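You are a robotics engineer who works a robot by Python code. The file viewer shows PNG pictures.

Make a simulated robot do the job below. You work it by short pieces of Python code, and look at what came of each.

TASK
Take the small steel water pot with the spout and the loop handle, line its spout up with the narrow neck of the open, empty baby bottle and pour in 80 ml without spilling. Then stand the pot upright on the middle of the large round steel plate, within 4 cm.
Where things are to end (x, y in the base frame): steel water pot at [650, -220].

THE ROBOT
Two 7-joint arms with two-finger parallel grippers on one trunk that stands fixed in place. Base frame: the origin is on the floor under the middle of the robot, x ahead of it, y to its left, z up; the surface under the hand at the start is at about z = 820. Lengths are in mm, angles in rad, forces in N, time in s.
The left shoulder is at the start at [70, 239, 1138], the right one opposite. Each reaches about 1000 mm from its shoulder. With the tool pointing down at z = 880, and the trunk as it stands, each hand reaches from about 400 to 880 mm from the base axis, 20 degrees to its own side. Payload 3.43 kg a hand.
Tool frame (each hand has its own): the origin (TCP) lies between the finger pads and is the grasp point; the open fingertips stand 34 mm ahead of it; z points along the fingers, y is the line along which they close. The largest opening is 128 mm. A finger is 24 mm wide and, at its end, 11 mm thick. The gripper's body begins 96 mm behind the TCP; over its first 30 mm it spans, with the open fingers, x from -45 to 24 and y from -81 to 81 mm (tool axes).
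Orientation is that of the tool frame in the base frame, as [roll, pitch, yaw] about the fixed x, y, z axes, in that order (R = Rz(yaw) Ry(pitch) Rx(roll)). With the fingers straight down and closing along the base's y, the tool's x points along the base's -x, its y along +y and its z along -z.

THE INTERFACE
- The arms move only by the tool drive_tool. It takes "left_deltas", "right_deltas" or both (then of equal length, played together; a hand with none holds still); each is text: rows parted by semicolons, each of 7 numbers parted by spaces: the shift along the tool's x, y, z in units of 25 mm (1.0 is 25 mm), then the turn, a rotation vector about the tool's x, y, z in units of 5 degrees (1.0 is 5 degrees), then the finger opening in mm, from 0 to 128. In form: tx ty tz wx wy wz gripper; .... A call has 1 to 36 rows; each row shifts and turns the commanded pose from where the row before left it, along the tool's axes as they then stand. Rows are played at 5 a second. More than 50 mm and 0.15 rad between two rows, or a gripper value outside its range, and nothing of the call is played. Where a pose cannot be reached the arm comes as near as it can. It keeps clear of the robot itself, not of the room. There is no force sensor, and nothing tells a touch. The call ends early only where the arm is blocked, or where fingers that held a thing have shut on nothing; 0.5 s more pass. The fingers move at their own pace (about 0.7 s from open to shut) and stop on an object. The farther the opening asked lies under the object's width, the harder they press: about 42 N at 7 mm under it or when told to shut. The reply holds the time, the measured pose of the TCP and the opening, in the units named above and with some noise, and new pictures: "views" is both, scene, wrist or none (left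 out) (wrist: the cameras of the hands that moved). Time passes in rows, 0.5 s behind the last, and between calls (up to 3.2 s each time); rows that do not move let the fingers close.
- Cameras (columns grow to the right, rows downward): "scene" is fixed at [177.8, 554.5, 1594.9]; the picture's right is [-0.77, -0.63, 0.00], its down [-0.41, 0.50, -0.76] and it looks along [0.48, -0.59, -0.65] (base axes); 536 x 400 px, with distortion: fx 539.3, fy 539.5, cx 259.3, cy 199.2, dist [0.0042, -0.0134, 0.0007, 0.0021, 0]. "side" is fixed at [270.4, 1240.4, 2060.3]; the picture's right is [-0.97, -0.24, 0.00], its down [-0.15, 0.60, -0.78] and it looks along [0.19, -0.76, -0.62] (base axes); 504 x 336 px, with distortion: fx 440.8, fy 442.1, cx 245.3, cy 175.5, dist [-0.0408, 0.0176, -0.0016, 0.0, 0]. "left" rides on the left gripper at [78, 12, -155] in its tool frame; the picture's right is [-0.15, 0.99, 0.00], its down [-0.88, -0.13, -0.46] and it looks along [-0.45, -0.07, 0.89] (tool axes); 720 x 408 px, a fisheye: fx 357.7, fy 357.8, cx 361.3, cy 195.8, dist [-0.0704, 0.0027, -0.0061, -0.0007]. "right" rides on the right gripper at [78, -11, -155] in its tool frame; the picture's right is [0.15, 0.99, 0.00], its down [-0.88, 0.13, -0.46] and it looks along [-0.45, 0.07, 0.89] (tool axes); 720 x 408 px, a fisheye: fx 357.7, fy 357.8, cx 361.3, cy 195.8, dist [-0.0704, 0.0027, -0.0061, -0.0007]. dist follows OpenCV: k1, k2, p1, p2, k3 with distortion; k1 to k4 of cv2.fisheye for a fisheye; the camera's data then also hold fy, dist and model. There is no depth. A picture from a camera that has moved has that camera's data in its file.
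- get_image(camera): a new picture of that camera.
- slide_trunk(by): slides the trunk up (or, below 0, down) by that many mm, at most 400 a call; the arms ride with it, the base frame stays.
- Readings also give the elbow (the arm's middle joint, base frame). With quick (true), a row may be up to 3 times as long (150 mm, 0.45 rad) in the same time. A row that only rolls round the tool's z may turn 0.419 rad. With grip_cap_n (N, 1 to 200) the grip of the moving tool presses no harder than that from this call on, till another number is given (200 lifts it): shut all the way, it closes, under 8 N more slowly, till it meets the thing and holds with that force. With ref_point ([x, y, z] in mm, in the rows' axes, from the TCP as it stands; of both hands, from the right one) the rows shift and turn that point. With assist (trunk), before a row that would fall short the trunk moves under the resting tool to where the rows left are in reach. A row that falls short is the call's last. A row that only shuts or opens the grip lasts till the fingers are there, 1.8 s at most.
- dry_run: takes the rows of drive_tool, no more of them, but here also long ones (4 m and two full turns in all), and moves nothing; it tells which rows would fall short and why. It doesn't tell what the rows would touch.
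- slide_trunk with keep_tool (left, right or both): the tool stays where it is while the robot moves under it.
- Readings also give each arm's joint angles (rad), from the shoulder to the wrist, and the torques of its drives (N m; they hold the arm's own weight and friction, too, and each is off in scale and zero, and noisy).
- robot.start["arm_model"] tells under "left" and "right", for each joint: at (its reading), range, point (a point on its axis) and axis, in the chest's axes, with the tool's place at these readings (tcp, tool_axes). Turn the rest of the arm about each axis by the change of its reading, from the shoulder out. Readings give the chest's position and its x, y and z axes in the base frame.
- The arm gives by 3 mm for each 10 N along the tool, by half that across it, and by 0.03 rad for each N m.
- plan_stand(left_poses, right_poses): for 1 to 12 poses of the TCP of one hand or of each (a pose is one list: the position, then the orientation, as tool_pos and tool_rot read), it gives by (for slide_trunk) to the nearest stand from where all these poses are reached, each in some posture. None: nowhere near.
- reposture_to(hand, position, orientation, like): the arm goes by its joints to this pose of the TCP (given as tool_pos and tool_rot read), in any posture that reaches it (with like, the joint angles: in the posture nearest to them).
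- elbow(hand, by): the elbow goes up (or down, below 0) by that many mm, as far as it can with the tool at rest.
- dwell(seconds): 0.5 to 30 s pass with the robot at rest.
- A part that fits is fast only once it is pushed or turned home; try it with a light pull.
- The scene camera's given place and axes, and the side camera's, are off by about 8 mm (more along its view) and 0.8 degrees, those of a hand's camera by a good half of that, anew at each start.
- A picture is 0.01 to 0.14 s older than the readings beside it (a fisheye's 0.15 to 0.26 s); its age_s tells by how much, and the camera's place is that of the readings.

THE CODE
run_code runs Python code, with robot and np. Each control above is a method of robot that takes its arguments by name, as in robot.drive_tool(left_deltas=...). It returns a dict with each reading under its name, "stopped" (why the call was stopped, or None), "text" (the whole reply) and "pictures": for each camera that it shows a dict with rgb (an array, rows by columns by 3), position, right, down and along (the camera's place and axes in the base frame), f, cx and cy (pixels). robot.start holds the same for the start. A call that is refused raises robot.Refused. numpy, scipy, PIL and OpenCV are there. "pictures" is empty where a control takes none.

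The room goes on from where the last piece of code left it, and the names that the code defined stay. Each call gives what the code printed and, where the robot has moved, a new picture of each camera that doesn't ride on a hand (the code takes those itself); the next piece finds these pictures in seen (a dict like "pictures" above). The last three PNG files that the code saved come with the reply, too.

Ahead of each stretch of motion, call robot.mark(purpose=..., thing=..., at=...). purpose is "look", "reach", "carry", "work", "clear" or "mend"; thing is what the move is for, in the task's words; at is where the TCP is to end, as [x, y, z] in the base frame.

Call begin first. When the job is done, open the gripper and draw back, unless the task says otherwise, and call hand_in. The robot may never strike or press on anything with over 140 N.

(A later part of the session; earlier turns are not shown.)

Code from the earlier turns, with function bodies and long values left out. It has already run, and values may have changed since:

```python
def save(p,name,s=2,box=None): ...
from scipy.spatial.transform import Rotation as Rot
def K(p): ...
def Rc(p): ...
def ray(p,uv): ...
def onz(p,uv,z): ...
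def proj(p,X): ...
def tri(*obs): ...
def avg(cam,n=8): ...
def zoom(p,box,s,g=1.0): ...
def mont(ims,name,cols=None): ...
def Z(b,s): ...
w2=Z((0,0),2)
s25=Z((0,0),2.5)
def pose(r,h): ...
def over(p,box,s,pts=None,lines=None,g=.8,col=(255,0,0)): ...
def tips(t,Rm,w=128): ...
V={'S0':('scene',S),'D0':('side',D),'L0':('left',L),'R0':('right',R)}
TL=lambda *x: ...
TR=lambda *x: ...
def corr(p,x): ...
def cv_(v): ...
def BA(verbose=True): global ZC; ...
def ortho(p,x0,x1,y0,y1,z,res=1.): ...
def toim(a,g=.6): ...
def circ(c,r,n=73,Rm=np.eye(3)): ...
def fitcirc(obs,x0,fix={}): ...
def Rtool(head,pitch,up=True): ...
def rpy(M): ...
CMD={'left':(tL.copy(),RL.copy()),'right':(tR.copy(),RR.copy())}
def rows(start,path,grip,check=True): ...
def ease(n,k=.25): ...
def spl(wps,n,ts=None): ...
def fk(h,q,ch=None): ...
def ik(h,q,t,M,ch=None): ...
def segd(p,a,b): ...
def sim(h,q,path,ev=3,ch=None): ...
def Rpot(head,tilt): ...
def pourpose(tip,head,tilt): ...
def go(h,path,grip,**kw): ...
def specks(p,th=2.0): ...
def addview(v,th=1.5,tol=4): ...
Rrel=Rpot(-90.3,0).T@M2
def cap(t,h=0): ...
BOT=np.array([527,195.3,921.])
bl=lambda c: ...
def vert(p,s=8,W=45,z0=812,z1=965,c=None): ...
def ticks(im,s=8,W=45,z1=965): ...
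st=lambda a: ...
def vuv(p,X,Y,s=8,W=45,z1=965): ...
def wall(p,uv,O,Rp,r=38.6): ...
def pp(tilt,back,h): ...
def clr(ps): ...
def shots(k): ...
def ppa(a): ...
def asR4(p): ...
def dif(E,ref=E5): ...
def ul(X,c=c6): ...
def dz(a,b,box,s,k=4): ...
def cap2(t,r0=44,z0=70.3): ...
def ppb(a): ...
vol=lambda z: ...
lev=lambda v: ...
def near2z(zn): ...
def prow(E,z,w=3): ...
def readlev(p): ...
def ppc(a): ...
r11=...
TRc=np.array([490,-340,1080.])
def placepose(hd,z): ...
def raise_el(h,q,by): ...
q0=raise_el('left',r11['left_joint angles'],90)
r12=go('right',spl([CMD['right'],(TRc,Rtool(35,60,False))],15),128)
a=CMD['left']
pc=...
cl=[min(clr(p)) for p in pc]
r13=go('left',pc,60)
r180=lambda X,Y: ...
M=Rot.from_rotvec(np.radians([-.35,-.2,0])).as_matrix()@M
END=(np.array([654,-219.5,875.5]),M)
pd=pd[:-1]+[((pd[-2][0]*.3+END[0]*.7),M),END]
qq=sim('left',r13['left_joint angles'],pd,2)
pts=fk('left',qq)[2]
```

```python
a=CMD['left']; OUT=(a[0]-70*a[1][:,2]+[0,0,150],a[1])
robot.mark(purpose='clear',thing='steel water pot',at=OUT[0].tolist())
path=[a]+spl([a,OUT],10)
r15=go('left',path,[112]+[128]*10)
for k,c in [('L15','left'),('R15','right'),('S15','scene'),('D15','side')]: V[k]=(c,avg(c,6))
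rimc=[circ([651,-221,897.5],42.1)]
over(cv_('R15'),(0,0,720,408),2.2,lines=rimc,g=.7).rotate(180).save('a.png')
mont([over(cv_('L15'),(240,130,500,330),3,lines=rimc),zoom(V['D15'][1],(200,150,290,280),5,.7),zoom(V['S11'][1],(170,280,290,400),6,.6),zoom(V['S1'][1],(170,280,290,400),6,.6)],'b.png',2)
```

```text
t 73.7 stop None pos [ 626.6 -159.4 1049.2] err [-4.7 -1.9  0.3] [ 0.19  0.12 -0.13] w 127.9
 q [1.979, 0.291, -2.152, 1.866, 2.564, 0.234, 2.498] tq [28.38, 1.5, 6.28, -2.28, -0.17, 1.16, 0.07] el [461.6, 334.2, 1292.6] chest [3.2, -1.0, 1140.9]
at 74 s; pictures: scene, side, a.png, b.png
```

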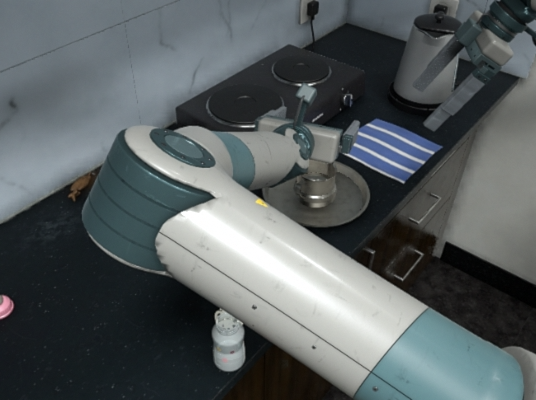

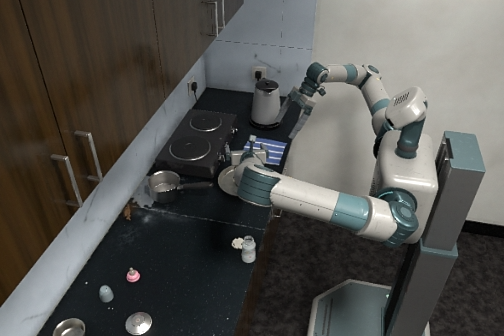

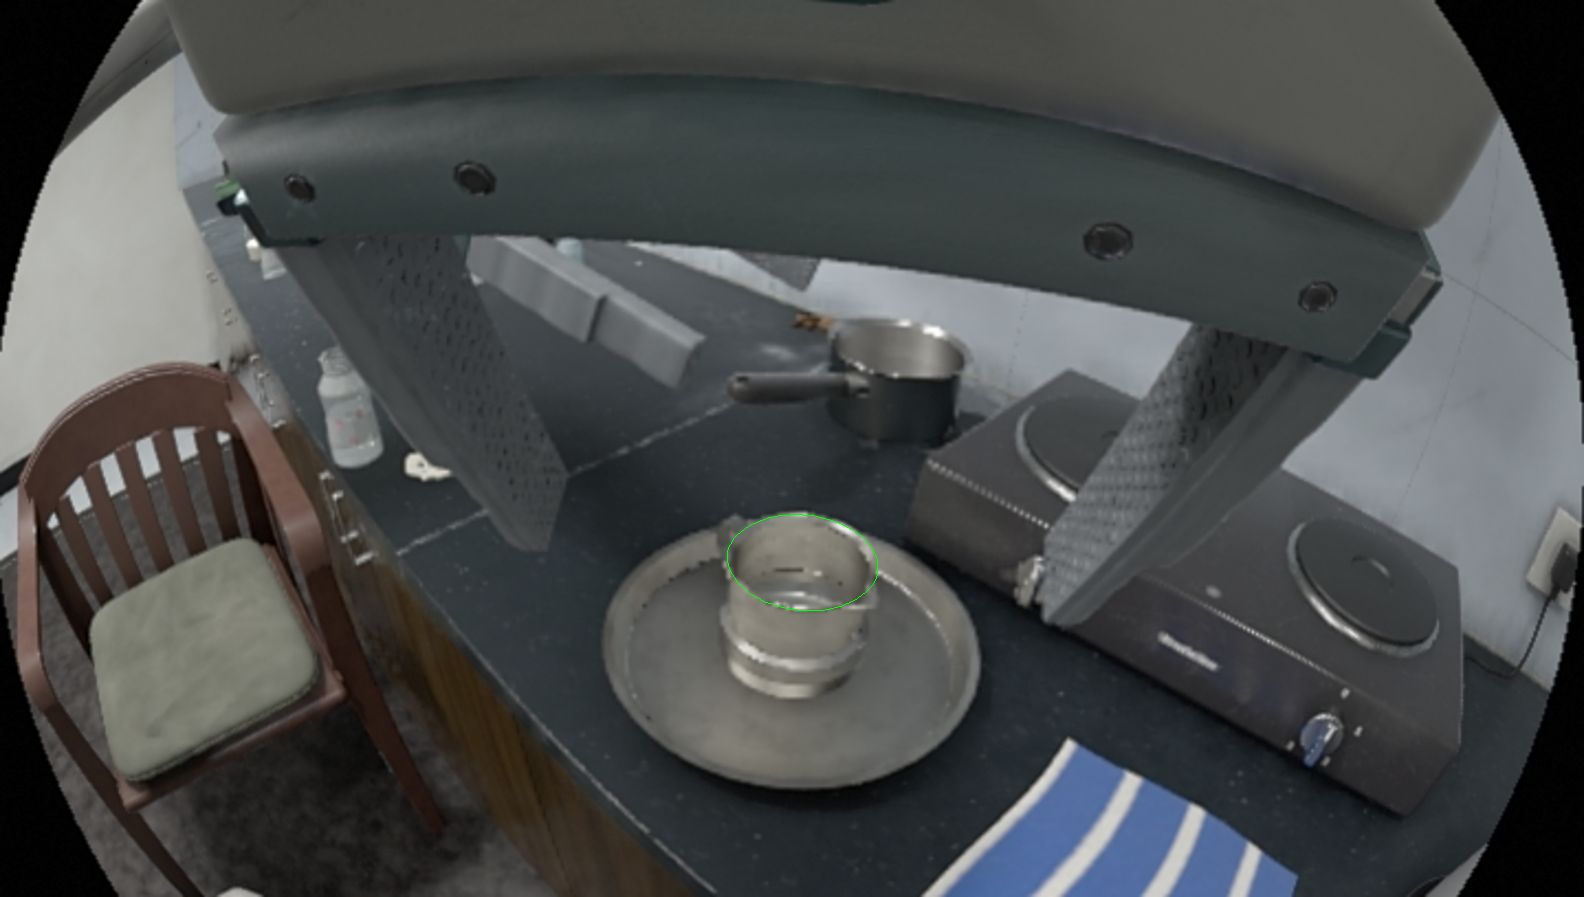

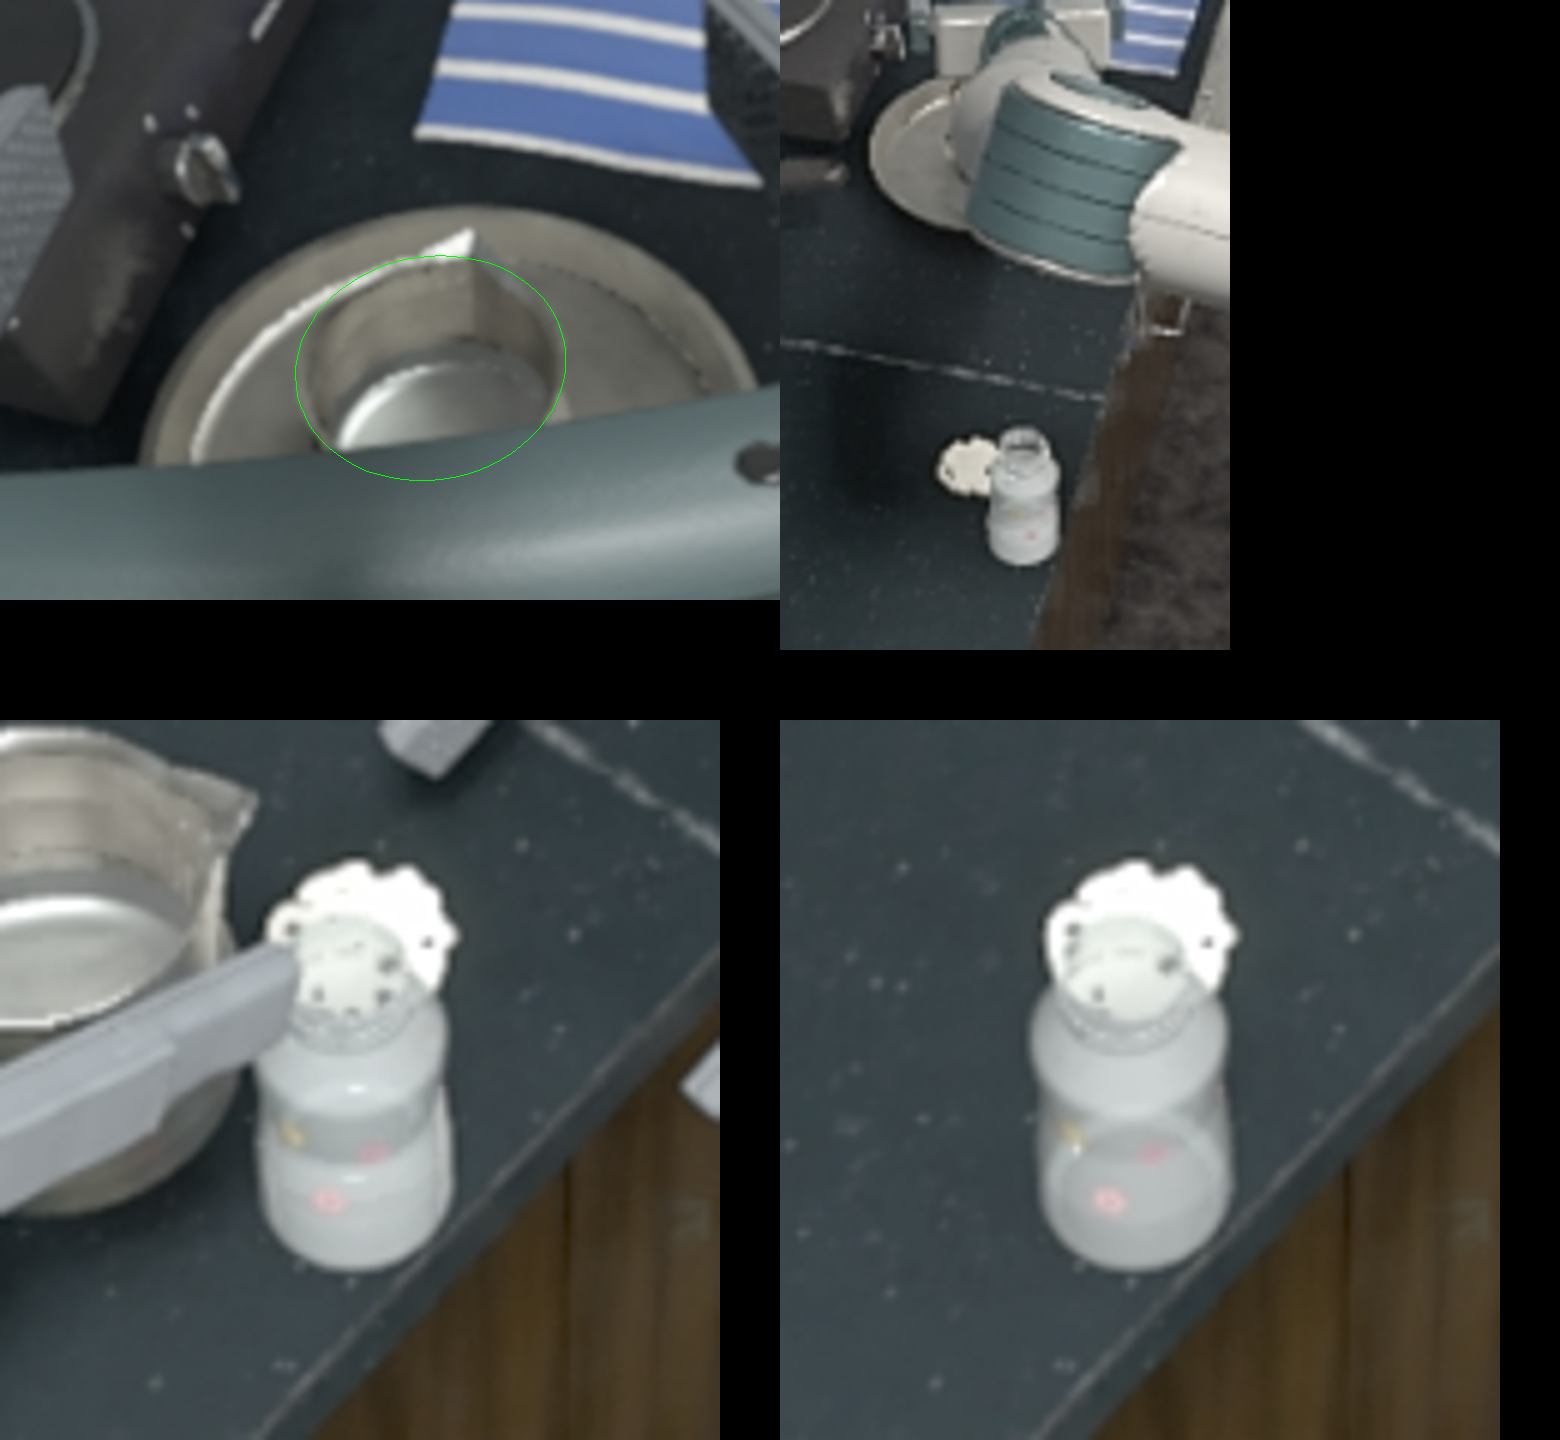

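Request:
hand_in()

```text
Handed in.
```

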